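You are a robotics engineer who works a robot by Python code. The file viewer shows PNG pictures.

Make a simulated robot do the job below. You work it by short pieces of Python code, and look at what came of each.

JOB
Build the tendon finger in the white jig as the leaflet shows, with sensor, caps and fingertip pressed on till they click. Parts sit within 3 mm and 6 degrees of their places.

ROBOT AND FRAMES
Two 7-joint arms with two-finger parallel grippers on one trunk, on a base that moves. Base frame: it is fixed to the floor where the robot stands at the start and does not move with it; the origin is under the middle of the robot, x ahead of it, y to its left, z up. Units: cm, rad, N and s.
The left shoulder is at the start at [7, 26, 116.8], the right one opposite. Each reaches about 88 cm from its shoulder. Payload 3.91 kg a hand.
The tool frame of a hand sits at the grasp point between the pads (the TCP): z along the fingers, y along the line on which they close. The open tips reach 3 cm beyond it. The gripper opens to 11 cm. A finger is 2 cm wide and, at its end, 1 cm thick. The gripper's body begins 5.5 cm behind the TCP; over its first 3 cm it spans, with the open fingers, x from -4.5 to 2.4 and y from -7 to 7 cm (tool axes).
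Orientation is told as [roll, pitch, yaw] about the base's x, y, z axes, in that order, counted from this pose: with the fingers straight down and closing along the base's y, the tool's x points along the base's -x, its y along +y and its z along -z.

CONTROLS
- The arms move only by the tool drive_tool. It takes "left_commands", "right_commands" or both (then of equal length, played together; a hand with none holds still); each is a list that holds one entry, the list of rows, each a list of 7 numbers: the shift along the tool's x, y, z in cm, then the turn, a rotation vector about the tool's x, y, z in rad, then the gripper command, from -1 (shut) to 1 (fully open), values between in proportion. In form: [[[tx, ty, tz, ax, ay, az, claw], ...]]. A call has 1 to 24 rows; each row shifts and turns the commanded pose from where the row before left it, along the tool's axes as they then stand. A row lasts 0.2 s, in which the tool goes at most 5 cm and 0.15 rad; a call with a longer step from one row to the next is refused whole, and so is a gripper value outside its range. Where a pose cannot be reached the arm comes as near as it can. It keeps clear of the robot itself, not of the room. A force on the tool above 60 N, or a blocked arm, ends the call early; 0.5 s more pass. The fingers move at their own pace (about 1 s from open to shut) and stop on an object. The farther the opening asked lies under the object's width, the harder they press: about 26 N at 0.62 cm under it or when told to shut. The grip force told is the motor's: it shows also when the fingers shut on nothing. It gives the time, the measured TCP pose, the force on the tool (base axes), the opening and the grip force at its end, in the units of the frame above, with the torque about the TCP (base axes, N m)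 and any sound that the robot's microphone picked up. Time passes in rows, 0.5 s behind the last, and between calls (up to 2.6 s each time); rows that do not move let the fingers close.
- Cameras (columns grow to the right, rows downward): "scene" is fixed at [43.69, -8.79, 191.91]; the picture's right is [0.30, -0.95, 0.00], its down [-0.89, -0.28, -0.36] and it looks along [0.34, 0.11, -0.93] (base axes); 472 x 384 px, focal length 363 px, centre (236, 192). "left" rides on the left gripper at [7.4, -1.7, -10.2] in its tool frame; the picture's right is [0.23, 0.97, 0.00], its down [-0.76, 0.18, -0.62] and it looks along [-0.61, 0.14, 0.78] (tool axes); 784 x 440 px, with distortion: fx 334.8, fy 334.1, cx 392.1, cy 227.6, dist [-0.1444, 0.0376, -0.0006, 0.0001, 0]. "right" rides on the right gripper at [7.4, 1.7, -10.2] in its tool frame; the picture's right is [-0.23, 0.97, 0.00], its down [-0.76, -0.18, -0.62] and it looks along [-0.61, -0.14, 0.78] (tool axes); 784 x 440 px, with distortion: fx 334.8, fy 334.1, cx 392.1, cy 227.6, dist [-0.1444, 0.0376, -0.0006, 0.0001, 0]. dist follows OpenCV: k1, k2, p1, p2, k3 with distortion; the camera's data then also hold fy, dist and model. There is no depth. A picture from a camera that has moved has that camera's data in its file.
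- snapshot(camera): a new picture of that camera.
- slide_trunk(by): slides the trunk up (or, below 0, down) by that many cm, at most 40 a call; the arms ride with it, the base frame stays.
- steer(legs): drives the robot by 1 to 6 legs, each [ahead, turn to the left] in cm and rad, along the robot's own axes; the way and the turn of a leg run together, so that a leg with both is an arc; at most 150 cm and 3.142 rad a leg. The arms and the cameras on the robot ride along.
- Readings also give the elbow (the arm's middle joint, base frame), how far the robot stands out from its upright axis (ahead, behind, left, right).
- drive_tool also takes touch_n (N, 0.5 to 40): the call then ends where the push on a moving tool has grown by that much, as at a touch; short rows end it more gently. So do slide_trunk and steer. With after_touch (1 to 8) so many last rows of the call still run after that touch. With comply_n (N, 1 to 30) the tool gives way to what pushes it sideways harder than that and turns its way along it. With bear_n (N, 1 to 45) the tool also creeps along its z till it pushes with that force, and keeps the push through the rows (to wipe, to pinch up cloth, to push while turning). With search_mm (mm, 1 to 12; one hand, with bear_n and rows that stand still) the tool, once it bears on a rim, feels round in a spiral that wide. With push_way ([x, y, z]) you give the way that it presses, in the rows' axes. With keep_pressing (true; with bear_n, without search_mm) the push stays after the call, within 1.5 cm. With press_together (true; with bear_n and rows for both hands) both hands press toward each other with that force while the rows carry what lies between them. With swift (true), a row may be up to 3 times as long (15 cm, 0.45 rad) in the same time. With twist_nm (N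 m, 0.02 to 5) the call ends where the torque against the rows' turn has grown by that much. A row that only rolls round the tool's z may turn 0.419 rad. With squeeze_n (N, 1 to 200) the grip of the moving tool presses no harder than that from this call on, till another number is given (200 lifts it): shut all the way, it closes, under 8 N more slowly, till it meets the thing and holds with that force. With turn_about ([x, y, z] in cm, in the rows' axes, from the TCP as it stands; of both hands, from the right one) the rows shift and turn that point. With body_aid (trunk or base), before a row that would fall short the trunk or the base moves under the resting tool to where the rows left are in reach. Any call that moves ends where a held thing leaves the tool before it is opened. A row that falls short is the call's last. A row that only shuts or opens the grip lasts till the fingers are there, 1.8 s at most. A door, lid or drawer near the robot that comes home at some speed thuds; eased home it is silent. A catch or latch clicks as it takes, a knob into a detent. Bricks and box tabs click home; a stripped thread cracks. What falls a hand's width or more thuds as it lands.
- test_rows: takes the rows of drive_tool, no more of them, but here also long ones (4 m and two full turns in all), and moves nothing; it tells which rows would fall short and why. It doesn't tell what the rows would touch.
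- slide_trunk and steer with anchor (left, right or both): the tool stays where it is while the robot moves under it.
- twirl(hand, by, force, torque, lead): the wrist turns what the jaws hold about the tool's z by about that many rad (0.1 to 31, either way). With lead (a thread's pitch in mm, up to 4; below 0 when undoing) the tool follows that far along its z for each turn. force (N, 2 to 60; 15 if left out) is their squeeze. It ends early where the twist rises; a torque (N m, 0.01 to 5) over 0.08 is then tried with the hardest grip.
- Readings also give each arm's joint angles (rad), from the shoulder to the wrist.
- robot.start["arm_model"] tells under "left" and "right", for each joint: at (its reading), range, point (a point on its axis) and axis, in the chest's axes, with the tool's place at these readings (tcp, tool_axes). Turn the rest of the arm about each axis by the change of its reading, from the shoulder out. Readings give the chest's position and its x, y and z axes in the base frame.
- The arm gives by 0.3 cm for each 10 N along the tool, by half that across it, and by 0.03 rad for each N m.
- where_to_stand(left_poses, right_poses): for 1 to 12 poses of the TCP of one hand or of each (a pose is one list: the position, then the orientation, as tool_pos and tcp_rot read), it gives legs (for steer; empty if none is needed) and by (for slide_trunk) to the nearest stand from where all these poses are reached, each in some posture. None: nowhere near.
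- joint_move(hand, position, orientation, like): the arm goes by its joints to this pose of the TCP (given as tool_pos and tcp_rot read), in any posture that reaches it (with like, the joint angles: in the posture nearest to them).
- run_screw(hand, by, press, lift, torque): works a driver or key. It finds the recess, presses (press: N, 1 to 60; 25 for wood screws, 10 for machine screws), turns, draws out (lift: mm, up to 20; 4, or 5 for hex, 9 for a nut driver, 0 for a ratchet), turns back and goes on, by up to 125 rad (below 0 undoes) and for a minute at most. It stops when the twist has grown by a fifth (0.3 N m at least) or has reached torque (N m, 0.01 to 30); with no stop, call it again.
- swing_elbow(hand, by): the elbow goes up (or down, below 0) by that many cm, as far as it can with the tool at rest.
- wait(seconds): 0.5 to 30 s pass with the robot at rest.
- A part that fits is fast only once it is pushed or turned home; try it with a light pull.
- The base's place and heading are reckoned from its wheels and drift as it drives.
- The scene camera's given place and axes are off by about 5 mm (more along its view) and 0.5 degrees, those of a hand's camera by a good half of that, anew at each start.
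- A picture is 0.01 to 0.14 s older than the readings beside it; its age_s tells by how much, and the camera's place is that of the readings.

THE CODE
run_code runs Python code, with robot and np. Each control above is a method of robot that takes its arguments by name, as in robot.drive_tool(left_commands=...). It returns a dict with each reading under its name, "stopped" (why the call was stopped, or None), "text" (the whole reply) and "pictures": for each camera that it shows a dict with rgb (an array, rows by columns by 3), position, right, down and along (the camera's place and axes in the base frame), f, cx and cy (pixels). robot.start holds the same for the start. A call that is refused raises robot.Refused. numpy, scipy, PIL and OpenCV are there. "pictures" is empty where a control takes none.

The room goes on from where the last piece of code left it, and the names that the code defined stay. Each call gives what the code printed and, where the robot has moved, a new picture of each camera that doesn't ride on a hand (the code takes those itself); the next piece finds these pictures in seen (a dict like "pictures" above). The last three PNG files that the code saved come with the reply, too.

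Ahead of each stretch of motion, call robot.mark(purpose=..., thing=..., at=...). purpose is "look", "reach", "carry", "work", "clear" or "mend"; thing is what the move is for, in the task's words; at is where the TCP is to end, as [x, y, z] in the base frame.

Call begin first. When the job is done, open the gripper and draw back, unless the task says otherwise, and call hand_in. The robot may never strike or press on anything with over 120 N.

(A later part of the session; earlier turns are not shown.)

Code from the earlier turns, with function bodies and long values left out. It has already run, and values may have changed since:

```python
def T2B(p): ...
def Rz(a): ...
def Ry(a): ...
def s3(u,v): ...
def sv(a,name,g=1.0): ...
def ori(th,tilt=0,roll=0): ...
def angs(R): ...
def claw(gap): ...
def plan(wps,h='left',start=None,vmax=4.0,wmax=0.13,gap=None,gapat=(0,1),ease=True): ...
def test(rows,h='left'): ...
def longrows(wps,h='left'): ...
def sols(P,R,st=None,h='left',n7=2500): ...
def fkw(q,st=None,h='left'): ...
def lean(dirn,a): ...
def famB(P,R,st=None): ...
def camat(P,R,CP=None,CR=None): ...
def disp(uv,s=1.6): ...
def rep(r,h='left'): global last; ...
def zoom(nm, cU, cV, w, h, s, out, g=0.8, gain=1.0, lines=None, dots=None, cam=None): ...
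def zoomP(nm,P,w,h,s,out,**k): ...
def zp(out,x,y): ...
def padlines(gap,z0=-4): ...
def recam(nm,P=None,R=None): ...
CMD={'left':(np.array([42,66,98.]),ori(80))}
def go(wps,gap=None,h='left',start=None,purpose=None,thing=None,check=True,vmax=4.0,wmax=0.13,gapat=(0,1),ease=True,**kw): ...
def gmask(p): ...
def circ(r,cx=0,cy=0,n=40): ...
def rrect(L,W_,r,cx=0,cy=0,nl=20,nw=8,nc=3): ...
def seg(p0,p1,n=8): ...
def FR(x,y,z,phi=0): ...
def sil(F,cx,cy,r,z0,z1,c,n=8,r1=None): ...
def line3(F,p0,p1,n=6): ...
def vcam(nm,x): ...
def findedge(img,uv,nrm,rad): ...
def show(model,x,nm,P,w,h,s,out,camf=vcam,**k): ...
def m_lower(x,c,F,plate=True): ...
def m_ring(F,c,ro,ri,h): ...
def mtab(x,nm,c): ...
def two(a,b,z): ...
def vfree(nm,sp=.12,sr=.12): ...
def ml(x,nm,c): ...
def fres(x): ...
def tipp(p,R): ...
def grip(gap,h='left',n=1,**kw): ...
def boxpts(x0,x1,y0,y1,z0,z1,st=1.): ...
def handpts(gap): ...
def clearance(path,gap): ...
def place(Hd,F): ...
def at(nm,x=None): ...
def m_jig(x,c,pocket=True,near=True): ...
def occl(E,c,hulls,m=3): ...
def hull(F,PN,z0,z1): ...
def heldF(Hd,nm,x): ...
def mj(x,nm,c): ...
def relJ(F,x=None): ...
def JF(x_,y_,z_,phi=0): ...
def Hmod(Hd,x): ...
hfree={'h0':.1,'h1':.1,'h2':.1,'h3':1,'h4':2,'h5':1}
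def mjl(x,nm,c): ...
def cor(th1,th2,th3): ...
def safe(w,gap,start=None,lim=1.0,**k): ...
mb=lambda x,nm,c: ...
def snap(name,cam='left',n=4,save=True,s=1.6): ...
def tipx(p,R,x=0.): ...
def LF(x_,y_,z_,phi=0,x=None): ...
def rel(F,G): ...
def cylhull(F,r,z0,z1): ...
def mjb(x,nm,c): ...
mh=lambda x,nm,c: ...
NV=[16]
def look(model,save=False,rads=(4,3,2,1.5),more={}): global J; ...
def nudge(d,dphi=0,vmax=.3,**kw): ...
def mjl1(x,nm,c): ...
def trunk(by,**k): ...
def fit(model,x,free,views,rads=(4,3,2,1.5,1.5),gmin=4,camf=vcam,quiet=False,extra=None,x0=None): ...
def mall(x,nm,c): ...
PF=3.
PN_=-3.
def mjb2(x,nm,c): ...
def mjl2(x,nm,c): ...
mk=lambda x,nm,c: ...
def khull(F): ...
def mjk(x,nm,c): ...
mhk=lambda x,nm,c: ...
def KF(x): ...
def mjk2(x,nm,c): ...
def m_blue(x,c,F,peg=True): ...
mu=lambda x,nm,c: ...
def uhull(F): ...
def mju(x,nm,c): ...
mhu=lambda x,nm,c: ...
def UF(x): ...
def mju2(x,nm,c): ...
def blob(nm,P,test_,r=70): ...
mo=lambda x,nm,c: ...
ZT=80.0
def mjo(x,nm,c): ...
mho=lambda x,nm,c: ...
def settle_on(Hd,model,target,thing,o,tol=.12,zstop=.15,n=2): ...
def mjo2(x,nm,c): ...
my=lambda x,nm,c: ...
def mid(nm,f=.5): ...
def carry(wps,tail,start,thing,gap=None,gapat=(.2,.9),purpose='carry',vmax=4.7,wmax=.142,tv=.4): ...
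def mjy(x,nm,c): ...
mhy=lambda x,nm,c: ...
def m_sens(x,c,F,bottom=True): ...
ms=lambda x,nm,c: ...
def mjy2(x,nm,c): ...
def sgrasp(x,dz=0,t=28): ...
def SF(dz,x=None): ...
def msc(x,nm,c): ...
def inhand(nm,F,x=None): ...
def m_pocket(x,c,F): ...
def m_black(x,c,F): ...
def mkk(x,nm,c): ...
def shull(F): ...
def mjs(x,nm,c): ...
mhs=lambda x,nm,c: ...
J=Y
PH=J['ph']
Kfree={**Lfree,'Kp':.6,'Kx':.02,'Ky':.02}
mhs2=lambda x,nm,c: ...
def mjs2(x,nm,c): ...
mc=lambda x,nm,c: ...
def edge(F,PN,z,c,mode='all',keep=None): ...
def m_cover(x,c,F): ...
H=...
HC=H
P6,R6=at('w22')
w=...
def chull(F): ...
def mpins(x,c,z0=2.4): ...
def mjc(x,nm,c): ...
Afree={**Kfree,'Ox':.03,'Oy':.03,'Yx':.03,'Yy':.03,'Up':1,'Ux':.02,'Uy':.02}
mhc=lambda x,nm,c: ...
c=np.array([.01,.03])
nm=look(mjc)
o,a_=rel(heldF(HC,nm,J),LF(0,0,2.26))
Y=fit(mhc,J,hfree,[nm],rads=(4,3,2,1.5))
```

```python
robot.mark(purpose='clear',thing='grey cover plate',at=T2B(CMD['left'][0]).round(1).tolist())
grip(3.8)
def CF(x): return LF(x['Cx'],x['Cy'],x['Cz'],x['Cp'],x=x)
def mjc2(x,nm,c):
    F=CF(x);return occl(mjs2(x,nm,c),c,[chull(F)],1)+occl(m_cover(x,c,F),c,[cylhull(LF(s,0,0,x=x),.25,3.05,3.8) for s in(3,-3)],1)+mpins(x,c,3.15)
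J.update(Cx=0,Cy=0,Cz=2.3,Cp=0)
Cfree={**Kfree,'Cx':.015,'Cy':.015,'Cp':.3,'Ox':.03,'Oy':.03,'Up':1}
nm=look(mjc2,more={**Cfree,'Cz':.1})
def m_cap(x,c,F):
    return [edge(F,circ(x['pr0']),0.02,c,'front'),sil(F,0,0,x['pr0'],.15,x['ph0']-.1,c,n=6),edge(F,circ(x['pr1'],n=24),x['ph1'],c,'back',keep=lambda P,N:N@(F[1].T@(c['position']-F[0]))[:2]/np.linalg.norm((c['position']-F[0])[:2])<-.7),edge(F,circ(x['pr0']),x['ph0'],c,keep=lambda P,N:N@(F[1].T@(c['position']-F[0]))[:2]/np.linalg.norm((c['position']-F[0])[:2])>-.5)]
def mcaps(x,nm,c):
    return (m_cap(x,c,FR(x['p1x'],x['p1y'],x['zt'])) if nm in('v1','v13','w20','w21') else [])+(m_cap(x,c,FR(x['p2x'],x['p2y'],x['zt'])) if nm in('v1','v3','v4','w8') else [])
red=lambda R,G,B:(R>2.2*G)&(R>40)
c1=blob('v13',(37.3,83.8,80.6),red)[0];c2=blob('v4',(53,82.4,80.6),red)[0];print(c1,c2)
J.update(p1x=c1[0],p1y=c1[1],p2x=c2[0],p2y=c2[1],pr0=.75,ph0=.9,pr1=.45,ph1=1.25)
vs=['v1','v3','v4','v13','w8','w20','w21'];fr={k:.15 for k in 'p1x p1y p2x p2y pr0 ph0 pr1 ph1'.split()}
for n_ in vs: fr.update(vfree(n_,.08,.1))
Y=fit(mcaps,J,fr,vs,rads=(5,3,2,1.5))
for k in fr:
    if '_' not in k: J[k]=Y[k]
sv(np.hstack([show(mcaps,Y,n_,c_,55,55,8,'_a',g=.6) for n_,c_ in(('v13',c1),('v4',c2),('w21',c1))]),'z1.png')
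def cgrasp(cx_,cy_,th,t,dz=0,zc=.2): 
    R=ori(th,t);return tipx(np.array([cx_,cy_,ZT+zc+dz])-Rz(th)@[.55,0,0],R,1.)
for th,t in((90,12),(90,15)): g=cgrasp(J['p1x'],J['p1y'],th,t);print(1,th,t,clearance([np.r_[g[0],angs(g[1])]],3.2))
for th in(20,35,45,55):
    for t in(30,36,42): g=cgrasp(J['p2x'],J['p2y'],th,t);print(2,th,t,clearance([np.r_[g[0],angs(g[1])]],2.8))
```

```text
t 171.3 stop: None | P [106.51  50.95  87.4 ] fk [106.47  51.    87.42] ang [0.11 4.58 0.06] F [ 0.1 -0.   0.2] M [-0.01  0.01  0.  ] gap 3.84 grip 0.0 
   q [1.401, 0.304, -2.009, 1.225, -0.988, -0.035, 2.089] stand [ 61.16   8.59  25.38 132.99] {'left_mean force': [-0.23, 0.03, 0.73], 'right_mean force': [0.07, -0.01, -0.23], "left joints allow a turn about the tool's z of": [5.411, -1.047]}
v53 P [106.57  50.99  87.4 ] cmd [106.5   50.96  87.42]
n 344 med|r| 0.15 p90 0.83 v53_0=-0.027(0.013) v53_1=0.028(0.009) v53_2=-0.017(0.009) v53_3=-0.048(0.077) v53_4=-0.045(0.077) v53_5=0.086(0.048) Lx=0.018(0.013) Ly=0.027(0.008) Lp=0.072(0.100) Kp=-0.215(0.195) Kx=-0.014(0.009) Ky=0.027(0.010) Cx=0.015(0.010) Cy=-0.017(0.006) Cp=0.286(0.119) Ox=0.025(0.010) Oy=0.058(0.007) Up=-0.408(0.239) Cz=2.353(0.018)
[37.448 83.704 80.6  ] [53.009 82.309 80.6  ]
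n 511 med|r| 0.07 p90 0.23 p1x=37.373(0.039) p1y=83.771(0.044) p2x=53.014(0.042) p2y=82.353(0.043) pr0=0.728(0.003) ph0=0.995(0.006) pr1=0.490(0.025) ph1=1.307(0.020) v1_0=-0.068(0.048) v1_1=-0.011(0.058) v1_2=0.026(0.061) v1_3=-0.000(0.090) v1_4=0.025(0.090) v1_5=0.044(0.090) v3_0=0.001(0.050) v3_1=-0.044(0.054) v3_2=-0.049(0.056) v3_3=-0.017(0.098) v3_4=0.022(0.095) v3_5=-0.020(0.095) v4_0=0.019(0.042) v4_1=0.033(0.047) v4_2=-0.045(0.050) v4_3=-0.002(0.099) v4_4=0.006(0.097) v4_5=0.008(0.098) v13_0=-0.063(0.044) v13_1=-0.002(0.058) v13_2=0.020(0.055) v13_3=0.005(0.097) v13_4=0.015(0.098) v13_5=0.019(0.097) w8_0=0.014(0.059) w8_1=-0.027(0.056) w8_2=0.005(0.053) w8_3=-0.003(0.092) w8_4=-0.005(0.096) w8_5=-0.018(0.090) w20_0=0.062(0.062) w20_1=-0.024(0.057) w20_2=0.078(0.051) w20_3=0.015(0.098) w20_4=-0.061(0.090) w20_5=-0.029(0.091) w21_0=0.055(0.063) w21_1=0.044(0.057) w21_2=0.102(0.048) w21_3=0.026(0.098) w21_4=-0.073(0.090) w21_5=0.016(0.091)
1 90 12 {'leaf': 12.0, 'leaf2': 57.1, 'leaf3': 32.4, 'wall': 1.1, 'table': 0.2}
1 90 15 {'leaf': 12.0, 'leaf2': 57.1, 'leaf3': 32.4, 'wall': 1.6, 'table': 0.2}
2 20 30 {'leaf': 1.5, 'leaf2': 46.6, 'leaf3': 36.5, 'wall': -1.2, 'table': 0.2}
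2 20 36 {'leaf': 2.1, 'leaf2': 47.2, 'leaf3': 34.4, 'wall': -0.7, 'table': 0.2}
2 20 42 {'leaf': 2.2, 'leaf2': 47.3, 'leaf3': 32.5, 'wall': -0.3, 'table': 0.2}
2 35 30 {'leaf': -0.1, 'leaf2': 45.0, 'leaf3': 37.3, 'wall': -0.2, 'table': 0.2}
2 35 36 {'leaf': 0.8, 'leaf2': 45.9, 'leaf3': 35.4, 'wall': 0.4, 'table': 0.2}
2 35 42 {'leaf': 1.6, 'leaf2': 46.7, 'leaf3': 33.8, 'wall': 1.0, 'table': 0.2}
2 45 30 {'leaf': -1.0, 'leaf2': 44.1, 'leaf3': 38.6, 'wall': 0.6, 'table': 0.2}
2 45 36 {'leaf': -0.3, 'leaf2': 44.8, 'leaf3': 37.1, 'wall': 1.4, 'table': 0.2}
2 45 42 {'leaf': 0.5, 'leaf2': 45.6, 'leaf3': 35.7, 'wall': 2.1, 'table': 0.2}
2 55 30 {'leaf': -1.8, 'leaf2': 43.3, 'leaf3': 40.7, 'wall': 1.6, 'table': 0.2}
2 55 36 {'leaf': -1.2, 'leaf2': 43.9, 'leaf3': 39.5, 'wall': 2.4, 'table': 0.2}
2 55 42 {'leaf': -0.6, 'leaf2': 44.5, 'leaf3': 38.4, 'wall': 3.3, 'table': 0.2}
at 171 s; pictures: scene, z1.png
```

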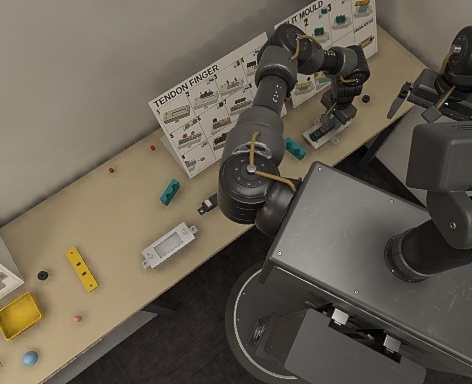

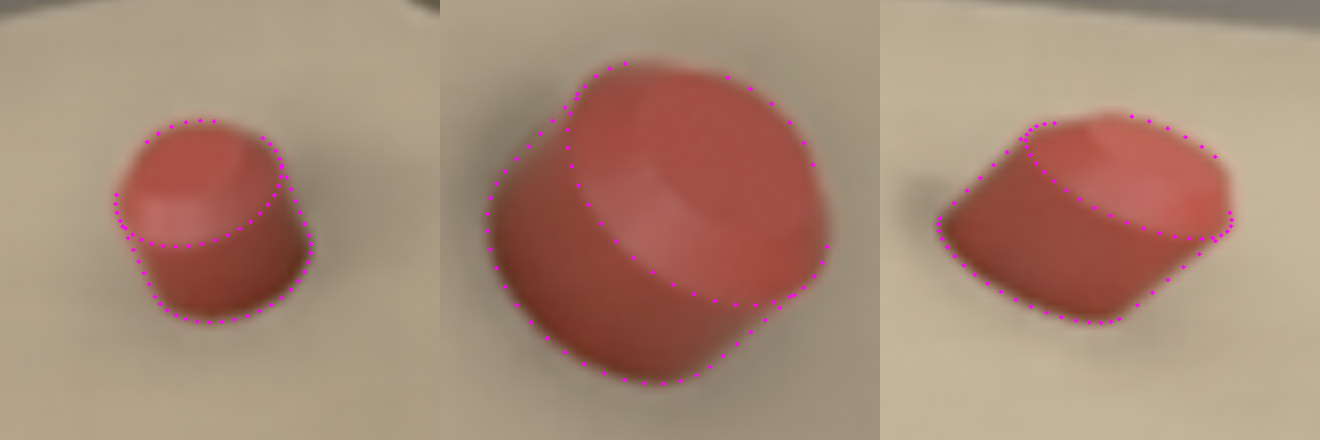

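```python
P6,R6=at(nm)
g=lambda dz,x=J:cgrasp(x['p1x'],x['p1y'],90,15,dz,.15)
w=[(P6+[0,0,2.3],R6),((97,52,91.3),ori(3,4)),((72,59,92),lean(60,4)@ori(25)),((54,62,92),lean(92,5)@ori(50)),((42,72,91),ori(78,8)),g(3.7)]
r=carry(w,g(2.5),(P6,R6),'first red cap',gap=3.2,purpose='reach',tv=.6,vmax=4.85,wmax=.146)
p=snap('w23')
mp1=lambda x,nm,c:m_cap(x,c,FR(x['p1x'],x['p1y'],x['zt']));fp=dict(p1x=.3,p1y=.3,zt=.04)
c1,n_=blob('w23',(37.4,83.8,80.65),red);print(c1,n_)
Y=fit(mp1,J,fp,['w23'],rads=(8,5,3,2,1.5));show(mp1,Y,'w23',c1,100,100,7,'z1',g=.7);
```

```text
24 {'leaf': 4.6, 'leaf2': 12.6, 'leaf3': 32.4, 'wall': 1.6, 'table': 2.7}
24 every row is in reach
t 176.5 stop: None | P [37.31 83.3  85.65] fk [37.26 83.33 85.7 ] ang [89.78 14.95 -0.06] F [-0.1  0.1  0.3] M [0.01 0.01 0.  ] gap 3.25 grip 0.1 
   q [1.646, 1.918, -2.55, 1.442, -0.463, -0.091, 2.267] stand [ 61.13   8.61  25.38 132.99] {"left joints allow a turn about the tool's z of": [5.585, -1.92]}
w23 P [37.29 83.39 85.68] cmd [37.37 83.41 85.81]
[37.357 83.611 80.65 ] 799
n 64 med|r| 0.14 p90 0.47 p1x=37.348(0.006) p1y=83.718(0.025) zt=80.007(0.034)
at 177 s; pictures: scene, w23.png, z1.png
```

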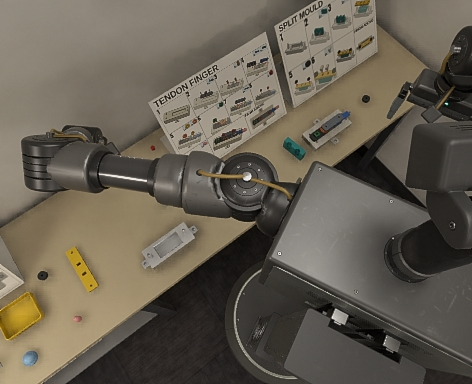

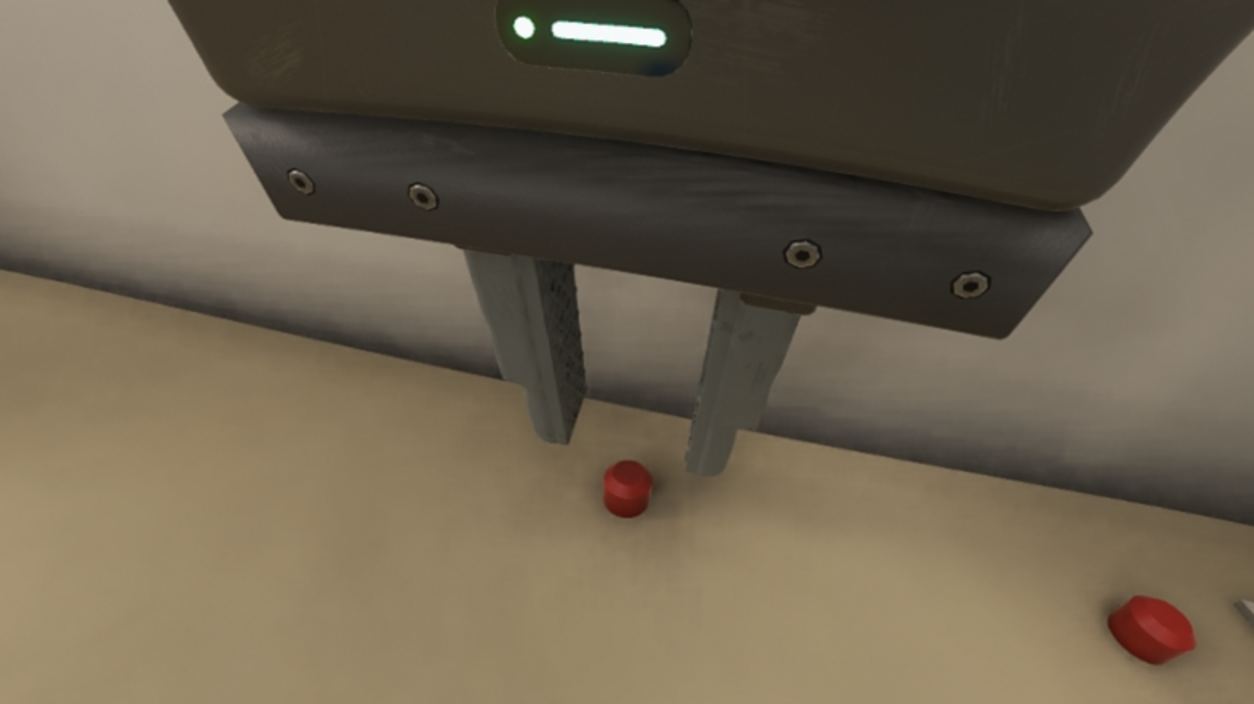

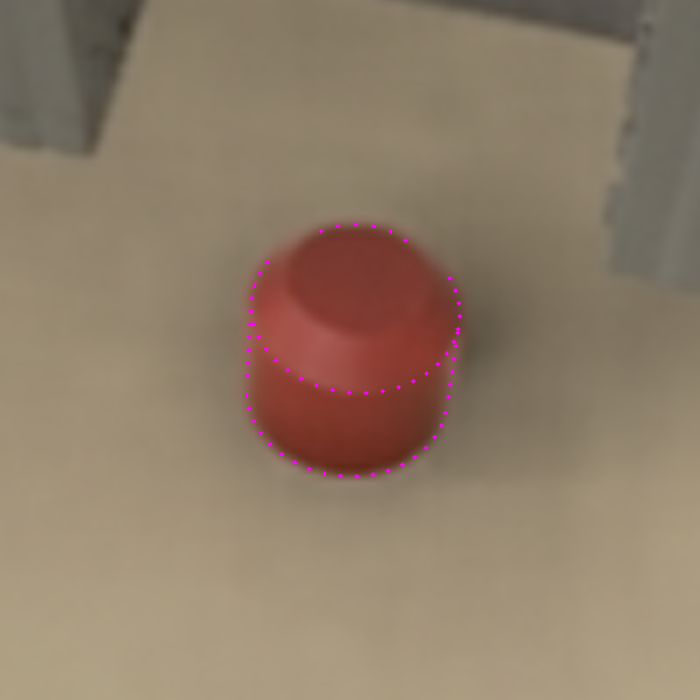

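```python
r=go([g(.07,Y)],start=at('w23'),vmax=.55,touch_n=3,purpose='reach',thing='first red cap')
p=snap('w24',save=False)
def mcaps(x,nm,c):
    E=(m_cap(x,c,FR(x['p1x'],x['p1y'],x['zt'])) if nm in('v1','v13','w20','w21','w23','w24','w25') else [])+(m_cap(x,c,FR(x['p2x'],x['p2y'],x['zt'])) if nm in('v1','v3','v4','w8') or nm>='w23' else [])
    return E+occl([line3(FR(40,x['ey2'],x['zt'],x['ep']),(-16,0,0),(16,0,0),40)],c,[cylhull(FR(x[k+'x'],x[k+'y'],x['zt']),.75,0,1.3) for k in('p1','p2')])
Y['ey2']=87.85
vs=['v1','v3','v4','v13','w20','w21','w23','w24'];fr={k:.15 for k in 'p1x p1y p2x p2y pr0 ph0 pr1 ph1 ey2'.split()};fr['ep']=.3
for n_ in vs: fr.update(vfree(n_,.08,.1))
Y=fit(mcaps,Y,fr,vs,rads=(6,4,3,2,1.5),quiet=True);print({k:round(float(Y[k]),3) for k in fr if '_' not in k or k[:3] in('w23','w24')})
for k in fr:
    if '_' not in k: J[k]=Y[k]
H=inhand('w24',FR(Y['p1x'],Y['p1y'],Y['zt'],90),Y);g_=H[1].T@(np.array([1,0,3])-H[0]);print(g_)
if abs(g_[1])<.3 and .05<g_[2]<.4 and -.85<g_[0]<-.25:
    grip(0);p=snap('w25',save=False)
    Y=fit(mcaps,Y,{**vfree('w25',.08,.1),'p1x':.2,'p1y':.1},['w25'],rads=(6,4,3,2,1.5));H=inhand('w25',FR(Y['p1x'],Y['p1y'],Y['zt'],90),Y);print(H[1].T@(np.array([1,0,3])-H[0]))
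    show(mcaps,Y,'w25',c1,100,100,7,'z1',g=.65)
```

```text
t 178.3 stop: None | P [37.3  83.61 83.32] fk [37.35 83.57 83.29] ang [90.3  14.84 -0.11] F [-0.1  0.4  0.3] M [0.03 0.01 0.01] gap 3.25 grip 0.1 
   q [2.07, 2.107, -2.557, 1.326, -0.744, -0.222, 1.972] stand [ 61.28   8.71  25.38 133.03] {"left joints allow a turn about the tool's z of": [4.887, -1.92]}
w24 P [37.35 83.61 83.31] cmd [37.35 83.36 83.38]
{'p1x': 37.383, 'p1y': 83.77, 'p2x': 52.986, 'p2y': 82.354, 'pr0': 0.73, 'ph0': 1.0, 'pr1': 0.5, 'ph1': 1.306, 'ey2': 87.894, 'ep': -0.258, 'w23_0': 0.034, 'w23_1': 0.036, 'w23_2': 0.027, 'w23_3': -0.035, 'w23_4': -0.027, 'w23_5': 0.017, 'w24_0': 0.03, 'w24_1': -0.058, 'w24_2': 0.053, 'w24_3': 0.027, 'w24_4': -0.024, 'w24_5': -0.015}
[-0.413 -0.006  0.197]
t 179.1 stop: None | P [37.35 83.48 83.21] fk [37.5  83.61 83.28] ang [90.3  14.84 -0.11] F [ 0.1 -0.4  0.1] M [0.01 0.01 0.02] gap 1.4 grip 26.0 
   q [2.072, 2.105, -2.56, 1.326, -0.742, -0.22, 1.972] stand [ 61.27   8.7   25.38 133.03] {'left_mean force': [-0.21, -0.09, 0.18], 'right_mean force': [0.02, 0.13, -0.24], "left joints allow a turn about the tool's z of": [4.887, -1.92]}
w25 P [37.45 83.57 83.26] cmd [37.35 83.36 83.38]
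n 103 med|r| 0.07 p90 0.29 w25_0=-0.035(0.030) w25_1=0.010(0.026) w25_2=0.012(0.025) w25_3=0.073(0.081) w25_4=0.028(0.064) w25_5=-0.023(0.073) p1x=37.425(0.034) p1y=83.812(0.012)
[-0.425 -0.     0.112]
at 179 s; pictures: scene, z1.png
```

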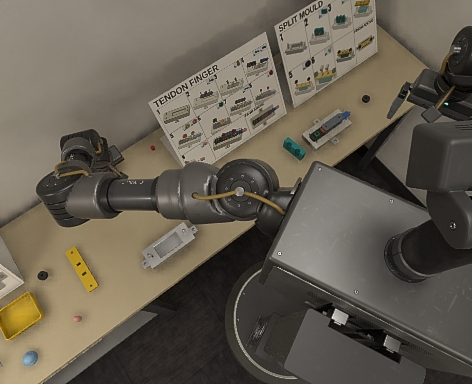

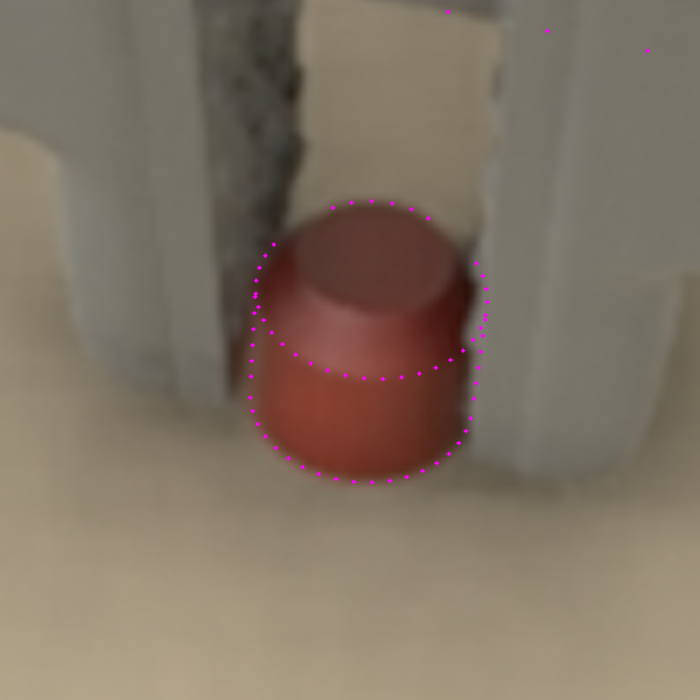

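```python
HP=H;P6,R6=at('w25')
w=[(P6+[.2,-.6,3],R6),((42,72,91),ori(74,8)),((54,62,92),lean(92,5)@ori(46)),((72,59,92),lean(60,3)@ori(22)),((99,52,92),ori(2,11)),place(HP,LF(PF,0,PH+1.6))]
r=carry(w,place(HP,LF(PF,0,PH+.6)),(P6,R6),'first red cap',vmax=4.9,wmax=.147,tv=.34)
def mjp(x,nm,c): return occl(mjc2(x,nm,c),c,[cylhull(heldF(HP,nm,x),.75,0,1.3)])
nm=look(mjp,rads=(6,4,3,2,1.5),more=Cfree)
mhp=lambda x,nm,c:m_cap(x,c,heldF(Hmod(HP,x),nm,x))
Y=fit(mhp,J,dict(h0=.1,h1=.1,h4=2),[nm],rads=(3,2,1.5))
o,a_=rel(heldF(HP,nm,J),LF(PF,0,PH));print(o,a_,rel(heldF(Hmod(HP,Y),nm,J),LF(PF,0,PH)))
show(lambda x,nm,c:mjp(x,nm,c)+mhp(x,nm,c),Y,nm,(108,51,85),240,260,4,'z1',g=.7);
```

```text
24 {'leaf': 4.4, 'leaf2': 13.2, 'leaf3': 32.5, 'wall': 1.6, 'table': 1.8}
24 every row is in reach
t 184.3 stop: None | P [109.2   50.7   89.43] fk [109.34  50.79  89.44] ang [ 0.   14.73 -0.06] F [-0.2  0.6  0.9] M [-0.05 -0.02  0.01] gap 1.4 grip 25.7 
   q [1.41, 0.367, -1.963, 1.33, -0.874, -0.173, 2.086] stand [ 61.32   8.67  25.38 132.98] {"left joints allow a turn about the tool's z of": [5.411, -1.571]}
v54 P [109.24  50.76  89.39] cmd [109.46  51.04  89.64]
n 176 med|r| 0.12 p90 0.40 v54_0=-0.025(0.015) v54_1=0.000(0.013) v54_2=0.044(0.011) v54_3=-0.042(0.091) v54_4=-0.109(0.084) v54_5=0.039(0.053) Lx=-0.001(0.014) Ly=0.022(0.012) Lp=0.176(0.194) Kp=-0.215(0.600) Kx=-0.014(0.020) Ky=0.027(0.020) Cx=0.008(0.012) Cy=-0.019(0.010) Cp=0.241(0.191) Ox=0.033(0.021) Oy=0.065(0.008) Up=-0.453(0.395)
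n 26 med|r| 0.15 p90 0.24 h0=0.025(0.012) h1=0.000(0.013) h4=1.014(0.753)
[-0.234 -0.273  0.389] [ 0.07  0.09 -0.25] (array([-0.258, -0.272,  0.383]), array([ 0.07,  1.1 , -0.26]))
at 184 s; pictures: scene, z1.png
```

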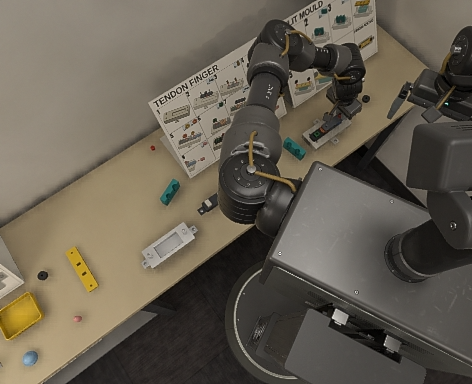

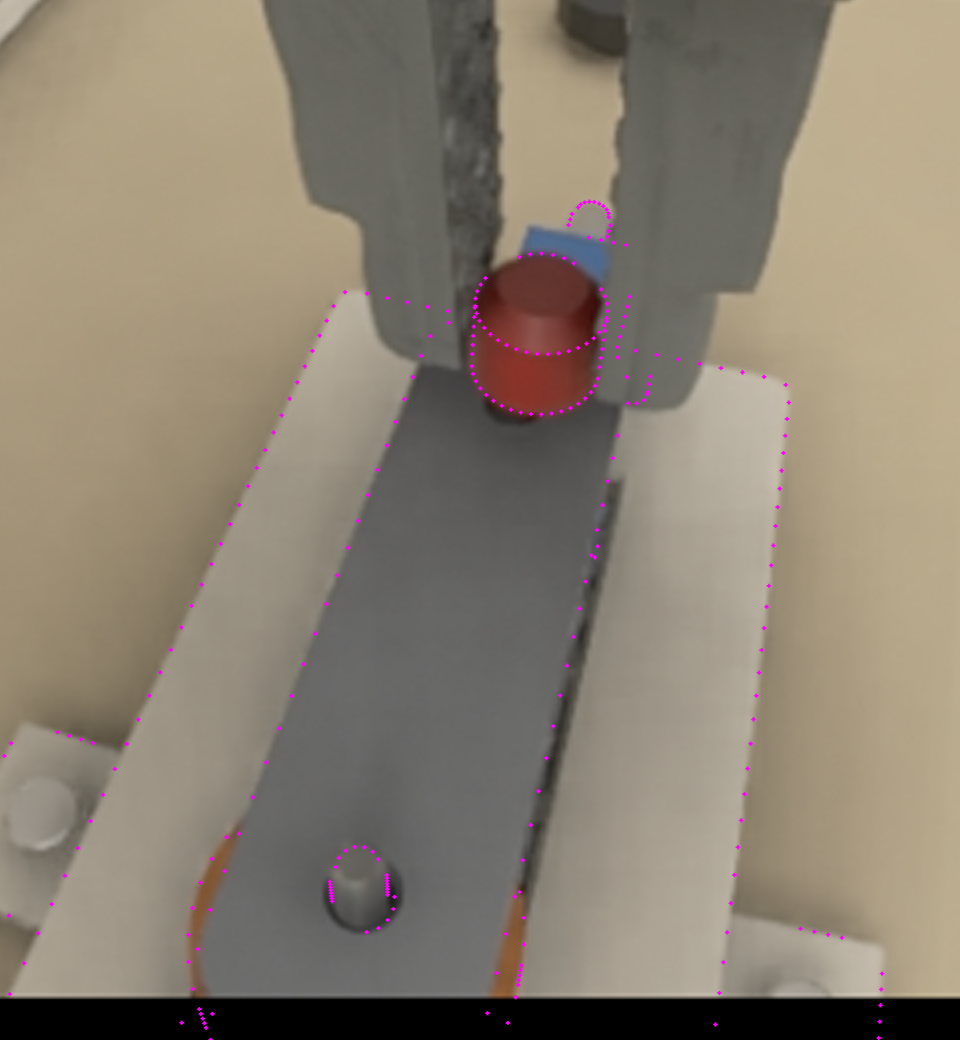

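```python
o=settle_on(HP,mjp,lambda:LF(PF,0,PH),'first red cap',o,tol=.1,zstop=.17)
if np.hypot(*o[:2])<.13:
    c=-.6*o[:2]
    nudge([(*c,-.15),(*c,-.4),(*c,-o[2]-.75-.2)],vmax=.15,touch_n=4,purpose='work',thing='first red cap')
    nm=look(mjp);print(rel(heldF(HP,nm,J),LF(PF,0,3.1)))
    Y=fit(mhp,J,dict(h0=.1,h1=.1,h4=4),[nm],rads=(4,3,2,1.5))
show(lambda x,nm,c:mjp(x,nm,c)+mhp(x,nm,c),J,'v%d'%NV[0],(109.5,51,85.4),120,120,7,'z1',g=.6);
```

```text
t 185.2 stop: None | P [109.53  50.96  89.18] fk [109.65  51.    89.21] ang [ 0.   14.73 -0.06] F [ 0.5 -0.4  0. ] M [0.01 0.04 0.01] gap 1.4 grip 25.7 
   q [1.405, 0.361, -1.963, 1.307, -0.869, -0.164, 2.07] stand [ 61.32   8.69  25.38 132.98] {"left joints allow a turn about the tool's z of": [5.411, -1.571]}
v55 P [109.57  51.03  89.15] cmd [109.66  51.27  89.42]
n 162 med|r| 0.11 p90 0.35 v55_0=-0.077(0.010) v55_1=-0.013(0.007) v55_2=0.007(0.011) v55_3=-0.039(0.054) v55_4=-0.079(0.071) v55_5=-0.020(0.036)
  offset [ 0.047 -0.014  0.118] [ 0.1   0.09 -0.31]
t 187.5 stop: stopped in row 9 (left hand): the force on the tool changed by as much as was asked; the commanded pose now lies on the row's line, as far along as the tool got | P [109.49  50.99  88.56] fk [109.6   50.98  88.6 ] ang [ 0.   14.73 -0.06] F [0.1 0.2 0.8] M [-0.01  0.04 -0.01] gap 1.4 grip 25.9 
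   q [1.391, 0.356, -1.963, 1.29, -0.86, -0.164, 2.059] stand [ 61.27   8.69  25.38 133.05] {"left joints allow a turn about the tool's z of": [5.411, -4.538], 'stopped in row 9 (left hand)': "the force on the tool changed by as much as was asked; the commanded pose now lies on the row's line, as far along as the tool got"}
v56 P [109.55  51.01  88.51] cmd [109.49  50.99  88.56]
n 171 med|r| 0.11 p90 0.35 v56_0=-0.058(0.010) v56_1=0.015(0.006) v56_2=-0.027(0.010) v56_3=0.000(0.051) v56_4=-0.026(0.069) v56_5=0.020(0.036)
(array([ 0.049, -0.003,  0.162]), array([ 0.08,  0.14, -0.26]))
n 27 med|r| 0.08 p90 0.19 h0=0.019(0.012) h1=-0.000(0.013) h4=0.804(0.760)
at 188 s; pictures: scene, z1.png
```

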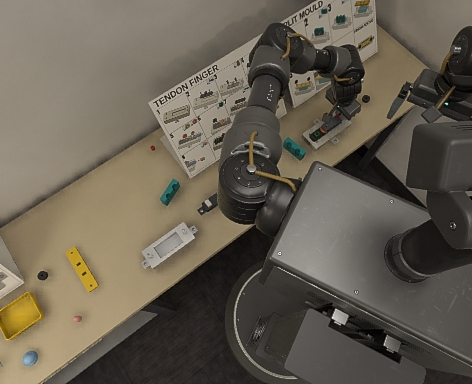

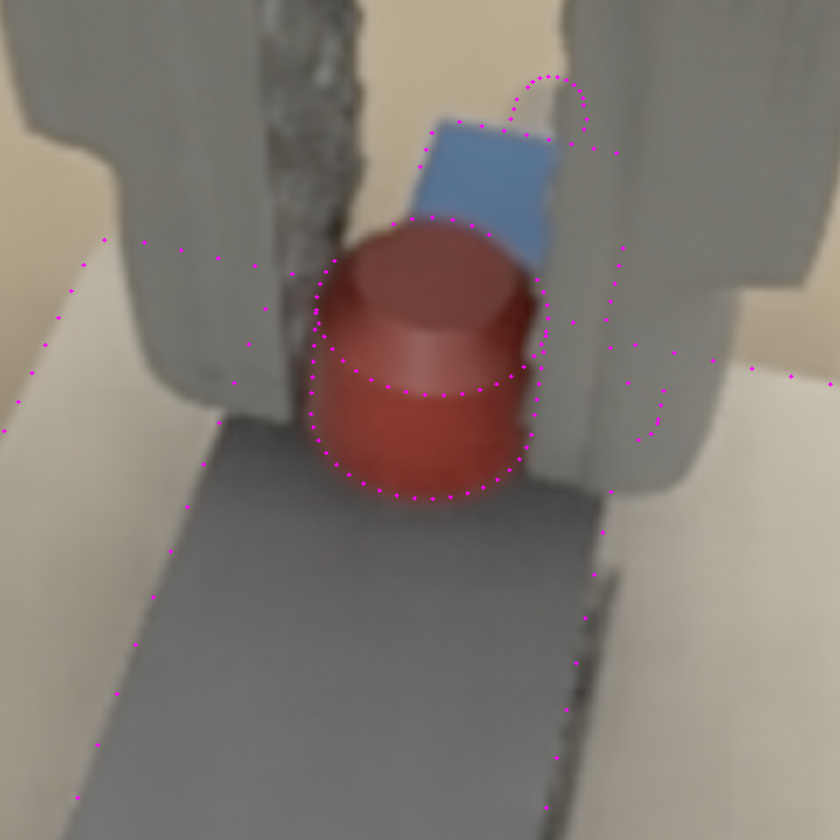

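```python
nudge([(0,0,-.6)],vmax=.12,touch_n=20,purpose='work',thing='first red cap')
nm=look(mjp);print(rel(heldF(HP,nm,J),LF(PF,0,3.1)))
Y=fit(mhp,J,dict(h2=.2,h1=.1,h4=4),[nm],rads=(4,3,2,1.5))
show(lambda x,nm,c:mjp(x,nm,c)+mhp(x,nm,c),J,nm,(109.5,51,85.4),120,120,7,'z1',g=.6);
```

```text
t 189.5 stop: None | P [109.45  50.93  88.37] fk [109.28  50.96  88.41] ang [ 0.   14.73  0.06] F [-2.9  2.1 11.2] M [0.07 0.12 0.  ] gap 1.4 grip 25.8 
   q [1.386, 0.351, -1.963, 1.281, -0.859, -0.166, 2.056] stand [ 60.96   8.61  25.5  133.1 ] {"left joints allow a turn about the tool's z of": [5.411, -4.538], 'heard': 'snap'}
v57 P [109.43  51.02  88.35] cmd [109.49  50.99  87.96]
n 177 med|r| 0.18 p90 0.47 v57_0=0.029(0.009) v57_1=0.012(0.006) v57_2=0.001(0.010) v57_3=-0.374(0.050) v57_4=-0.096(0.069) v57_5=-0.140(0.035)
(array([ 0.013, -0.018,  0.031]), array([-0.15,  0.07, -0.34]))
n 27 med|r| 0.08 p90 0.21 h2=0.021(0.024) h1=0.009(0.013) h4=0.377(0.776)
at 190 s; pictures: scene, z1.png
```

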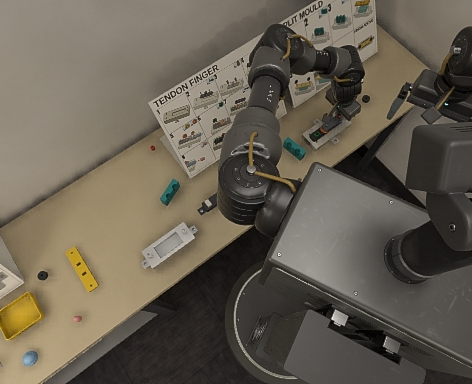

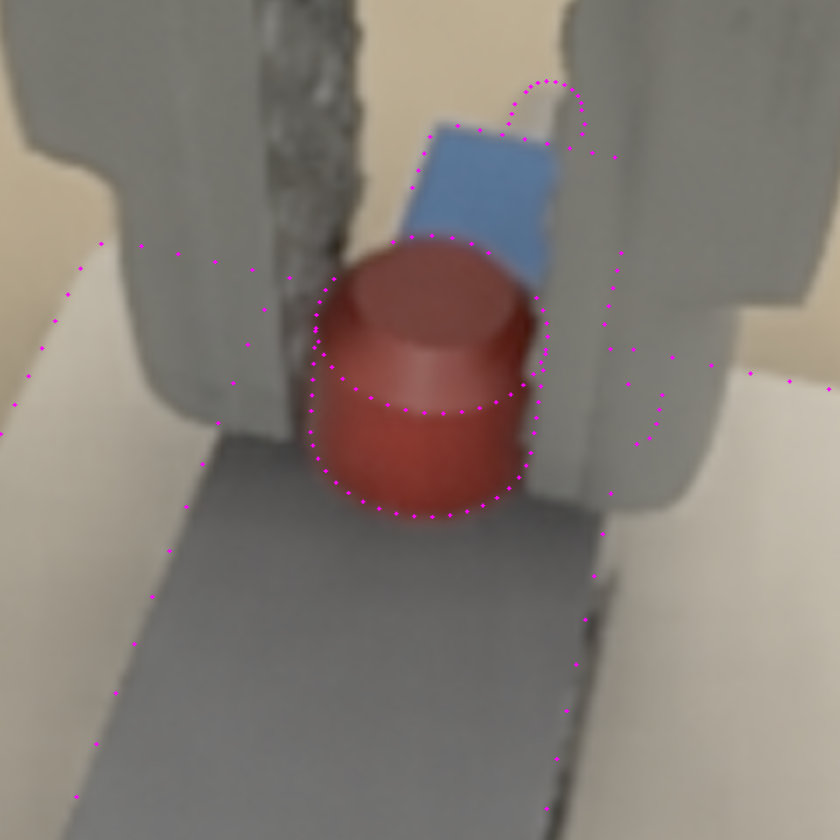

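```python
n0=nm
nudge([(0,0,.6)],vmax=.15,touch_n=16,purpose='work',thing='first red cap')
def mjig(x,nm,c): return occl(m_jig(x,c,pocket=False),c,[chull(CF(x)),khull(KF(x)),uhull(UF(x))],6)
nm=look(mjig);print(rel(heldF(HP,nm,J),LF(PF,0,3.1)))
def mcv(x,nm,c):
    F=CF(x);F=(F[0],F[1]@Ry(x.get('Cq',0)));return occl(m_cover(x,c,F),c,[cylhull(LF(s,0,0,x=x),.75 if s>0 or TWO else .25,3.05,4.4 if s>0 or TWO else 3.8) for s in(3,-3)],2)
TWO=False
Y=fit(mcv,J,dict(Cz=.2,Cy=.05,Cx=.03,Cq=2),[nm])
a=zoom(n0,390,330,150,220,4,'_a',g=.6);b=zoom(nm,390,330,150,220,4,'_b',g=.6);sv(np.hstack([a,b,128+2*(a.astype(float)-b)]),'z1.png')
```

```text
t 191.1 stop: None | P [109.48  50.89  88.41] fk [109.44  50.96  88.38] ang [-0.17 14.61 -0.06] F [-2.1  0.1 -1.6] M [0.01 0.11 0.03] gap 1.4 grip 25.9 
   q [1.388, 0.354, -1.96, 1.286, -0.866, -0.168, 2.058] stand [ 61.15   8.62  25.38 132.93] {"left joints allow a turn about the tool's z of": [5.411, -4.538]}
v58 P [109.5   50.96  88.37] cmd [109.49  50.99  88.56]
n 87 med|r| 0.09 p90 0.27 v58_0=-0.002(0.016) v58_1=-0.016(0.012) v58_2=0.012(0.012) v58_3=-0.000(0.092) v58_4=-0.022(0.102) v58_5=0.086(0.053)
(array([ 0.04 , -0.091,  0.056]), array([ 0.08,  0.27, -0.29]))
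n 41 med|r| 0.14 p90 0.49 Cz=2.372(0.032) Cy=-0.093(0.005) Cx=0.007(0.019) Cq=0.641(0.558)
at 191 s; pictures: scene, z1.png
```

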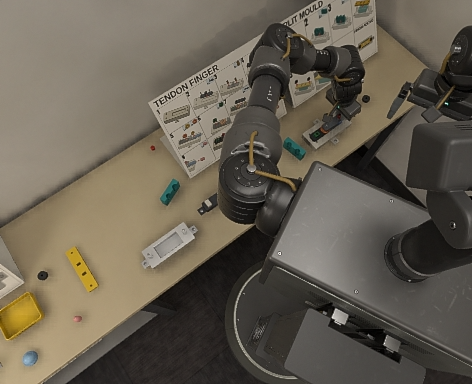

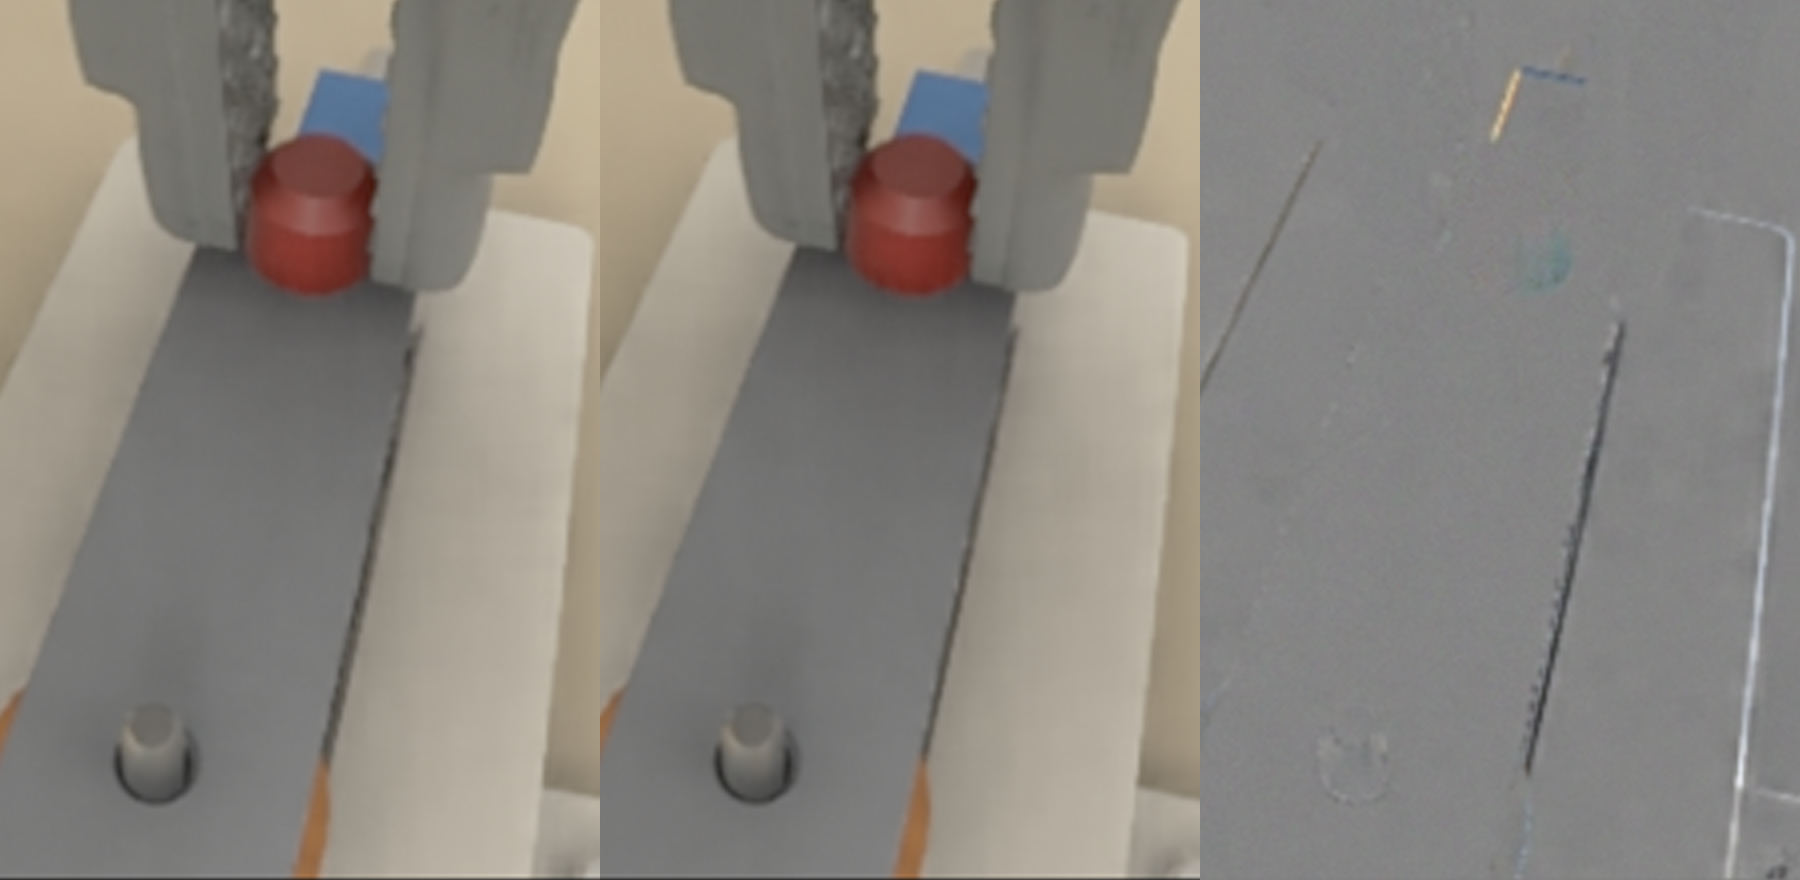

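```python
robot.mark(purpose='clear',thing='first red cap',at=T2B(CMD['left'][0]).round(1).tolist())
grip(2.8)
def mjp2(x,nm,c):
    F=LF(PF,0,x['P1z'],x=x);return occl(mjc2(x,nm,c),c,[cylhull(F,.75,0,1.3)],1)+m_cap(x,c,F)
J['P1z']=3.12
nm=look(mjp2,more={**Cfree,'Cz':.1,'P1z':.1})
P6,R6=at(nm)
def g2(dz,x=J,back=0):
    R=ori(37,45);return tipx(np.array([x['p2x'],x['p2y'],ZT+.15+dz])-Rz(37)@[.12+back,0,0],R,1.)
w=[(P6+[0,0,2.2],R6),((97,52,92),ori(3,11)),((72,59,92),lean(60,3)@ori(15,3)),((54,62,92),lean(92,4)@ori(25,8)),((46.5,70,91),ori(33,26)),g2(3.6,back=1.6)]
def HP2_(): g=g2(0);F=FR(J['p2x'],J['p2y'],ZT,37);return (g[1].T@(F[0]-g[0]),g[1].T@F[1])
wb=[g2(3,back=1.2),((46.5,70,91),ori(33,30)),((54,62,92),ori(25,12)),((72,59,92),ori(15,12)),((94,52.5,91.5),ori(3,38)),place(HP2_(),LF(PN_,0,PH+1.6))]
test(longrows(w+[g2(2),g2(0)]+wb+[place(HP2_(),LF(PN_,0,2.5))]));safe(wb,1.5,g2(0));safe(w+[g2(0)],2.8,(P6,R6))
```

```text
t 191.9 stop: None | P [109.65  50.85  88.59] fk [109.56  50.75  88.49] ang [-0.17 14.73 -0.06] F [-0.2 -0.1 -0.2] M [ 0.   -0.02 -0.02] gap 2.82 grip 0.1 
   q [1.389, 0.351, -1.958, 1.285, -0.867, -0.166, 2.059] stand [ 61.14   8.6   25.38 132.94] {'left_mean force': [-0.28, 1.11, -0.66], 'right_mean force': [-0.06, -0.19, -0.24], "left joints allow a turn about the tool's z of": [5.411, -4.538]}
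v59 P [109.66  50.87  88.5 ] cmd [109.49  50.99  88.56]
n 253 med|r| 0.11 p90 0.46 v59_0=-0.049(0.012) v59_1=0.012(0.011) v59_2=0.021(0.011) v59_3=-0.024(0.089) v59_4=-0.024(0.073) v59_5=0.063(0.053) Lx=-0.009(0.012) Ly=-0.051(0.009) Lp=0.148(0.082) Kp=-0.215(0.600) Kx=-0.014(0.020) Ky=0.027(0.020) Cx=0.008(0.014) Cy=-0.013(0.006) Cp=-0.172(0.112) Ox=0.039(0.022) Oy=0.043(0.009) Up=0.287(0.155) Cz=2.366(0.022) P1z=3.147(0.014)
15 every row is in reach
22 {'leaf': 1.9, 'leaf2': 13.6, 'leaf3': 32.2, 'wall': 1.5, 'table': 1.5}
25 {'leaf': 1.4, 'leaf2': 13.5, 'leaf3': 32.2, 'wall': 1.3, 'table': 0.2}
at 192 s; pictures: scene
```

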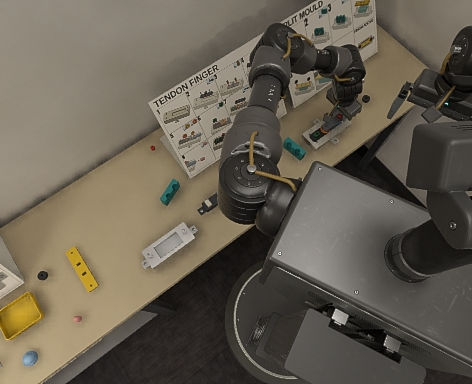

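```python
r=carry(w,g2(2.3,back=.9),(P6,R6),'second red cap',purpose='reach',tv=.75,vmax=4.85,wmax=.146)
p=snap('w26')
mp2=lambda x,nm,c:m_cap(x,c,FR(x['p2x'],x['p2y'],x['zt']))
c2,n_=blob('w26',(53,82.35,80.65),red);print(c2,n_)
Y=fit(mcaps,J,vfree('w26',.1,.1),['w26'],rads=(8,5,3,2,1.5));show(mcaps,Y,'w26',c2,160,120,6,'z1',g=.7);
```

```text
22 {'leaf': 2.1, 'leaf2': 13.6, 'leaf3': 32.2, 'wall': 1.8, 'table': 2.5}
22 every row is in reach
t 196.6 stop: None | P [50.8  80.99 85.01] fk [50.7  80.89 84.9 ] ang [37.41 45.09 -0.34] F [-0.4 -1.   0. ] M [ 0.01 -0.03 -0.02] gap 2.82 grip 0.1 
   q [2.169, 2.358, -2.557, 1.536, -0.36, 0.058, 0.934] stand [ 61.13   8.63  25.38 132.91] {"left joints allow a turn about the tool's z of": [3.84, -2.269]}
w26 P [50.8  80.97 84.92] cmd [51.04 80.89 85.28]
[52.753 82.161 80.65 ] 822
n 83 med|r| 0.09 p90 0.21 w26_0=0.001(0.038) w26_1=-0.014(0.032) w26_2=0.040(0.022) w26_3=0.004(0.080) w26_4=-0.006(0.063) w26_5=0.001(0.093)
Traceback (most recent call last):
  File "code84", line 6, in <module>
    Y=fit(mcaps,J,vfree('w26',.1,.1),['w26'],rads=(8,5,3,2,1.5));show(mcaps,Y,'w26',c2,160,120,6,'z1',g=.7);
                                                                 ~~~~^^^^^^^^^^^^^^^^^^^^^^^^^^^^^^^^^^^^^^
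  File "code19", line 89, in show
    c=camf(nm,x);E=model(x,nm,c);X=np.vstack([e_[0][e_[2]] for e_ in E]);return zoomP(nm,P,w,h,s,out,cam=c,dots=proj(c,X),**k)
                                                                                ~~~~~^^^^^^^^^^^^^^^^^^^^^^^^^^^^^^^^^^^^^^^^^
  File "code15", line 17, in zoomP
    u,v=proj(k.get('cam') or PIC[nm],np.array(P,float))[0];return zoom(nm,783-u,439-v,w,h,s,out,**k)
                                                                  ~~~~^^^^^^^^^^^^^^^^^^^^^^^^^^^^^^
  File "code15", line 12, in zoom
    for d in f(np.atleast_2d(dots)): cv2.circle(im,(int(d[0]*16),int(d[1]*16)),24,(255,0,255),-1,cv2.LINE_AA,4)
                                     ~~~~~~~~~~^^^^^^^^^^^^^^^^^^^^^^^^^^^^^^^^^^^^^^^^^^^^^^^^^^^^^^^^^^^^^^^^
cv2.error: OpenCV(4.12.0) :-1: error: (-5:Bad argument) in function 'circle'
> Overload resolution failed:
>  - Can't parse 'center'. Sequence item with index 0 has a wrong type
>  - Can't parse 'center'. Sequence item with index 0 has a wrong type
at 197 s; pictures: scene, w26.png
```

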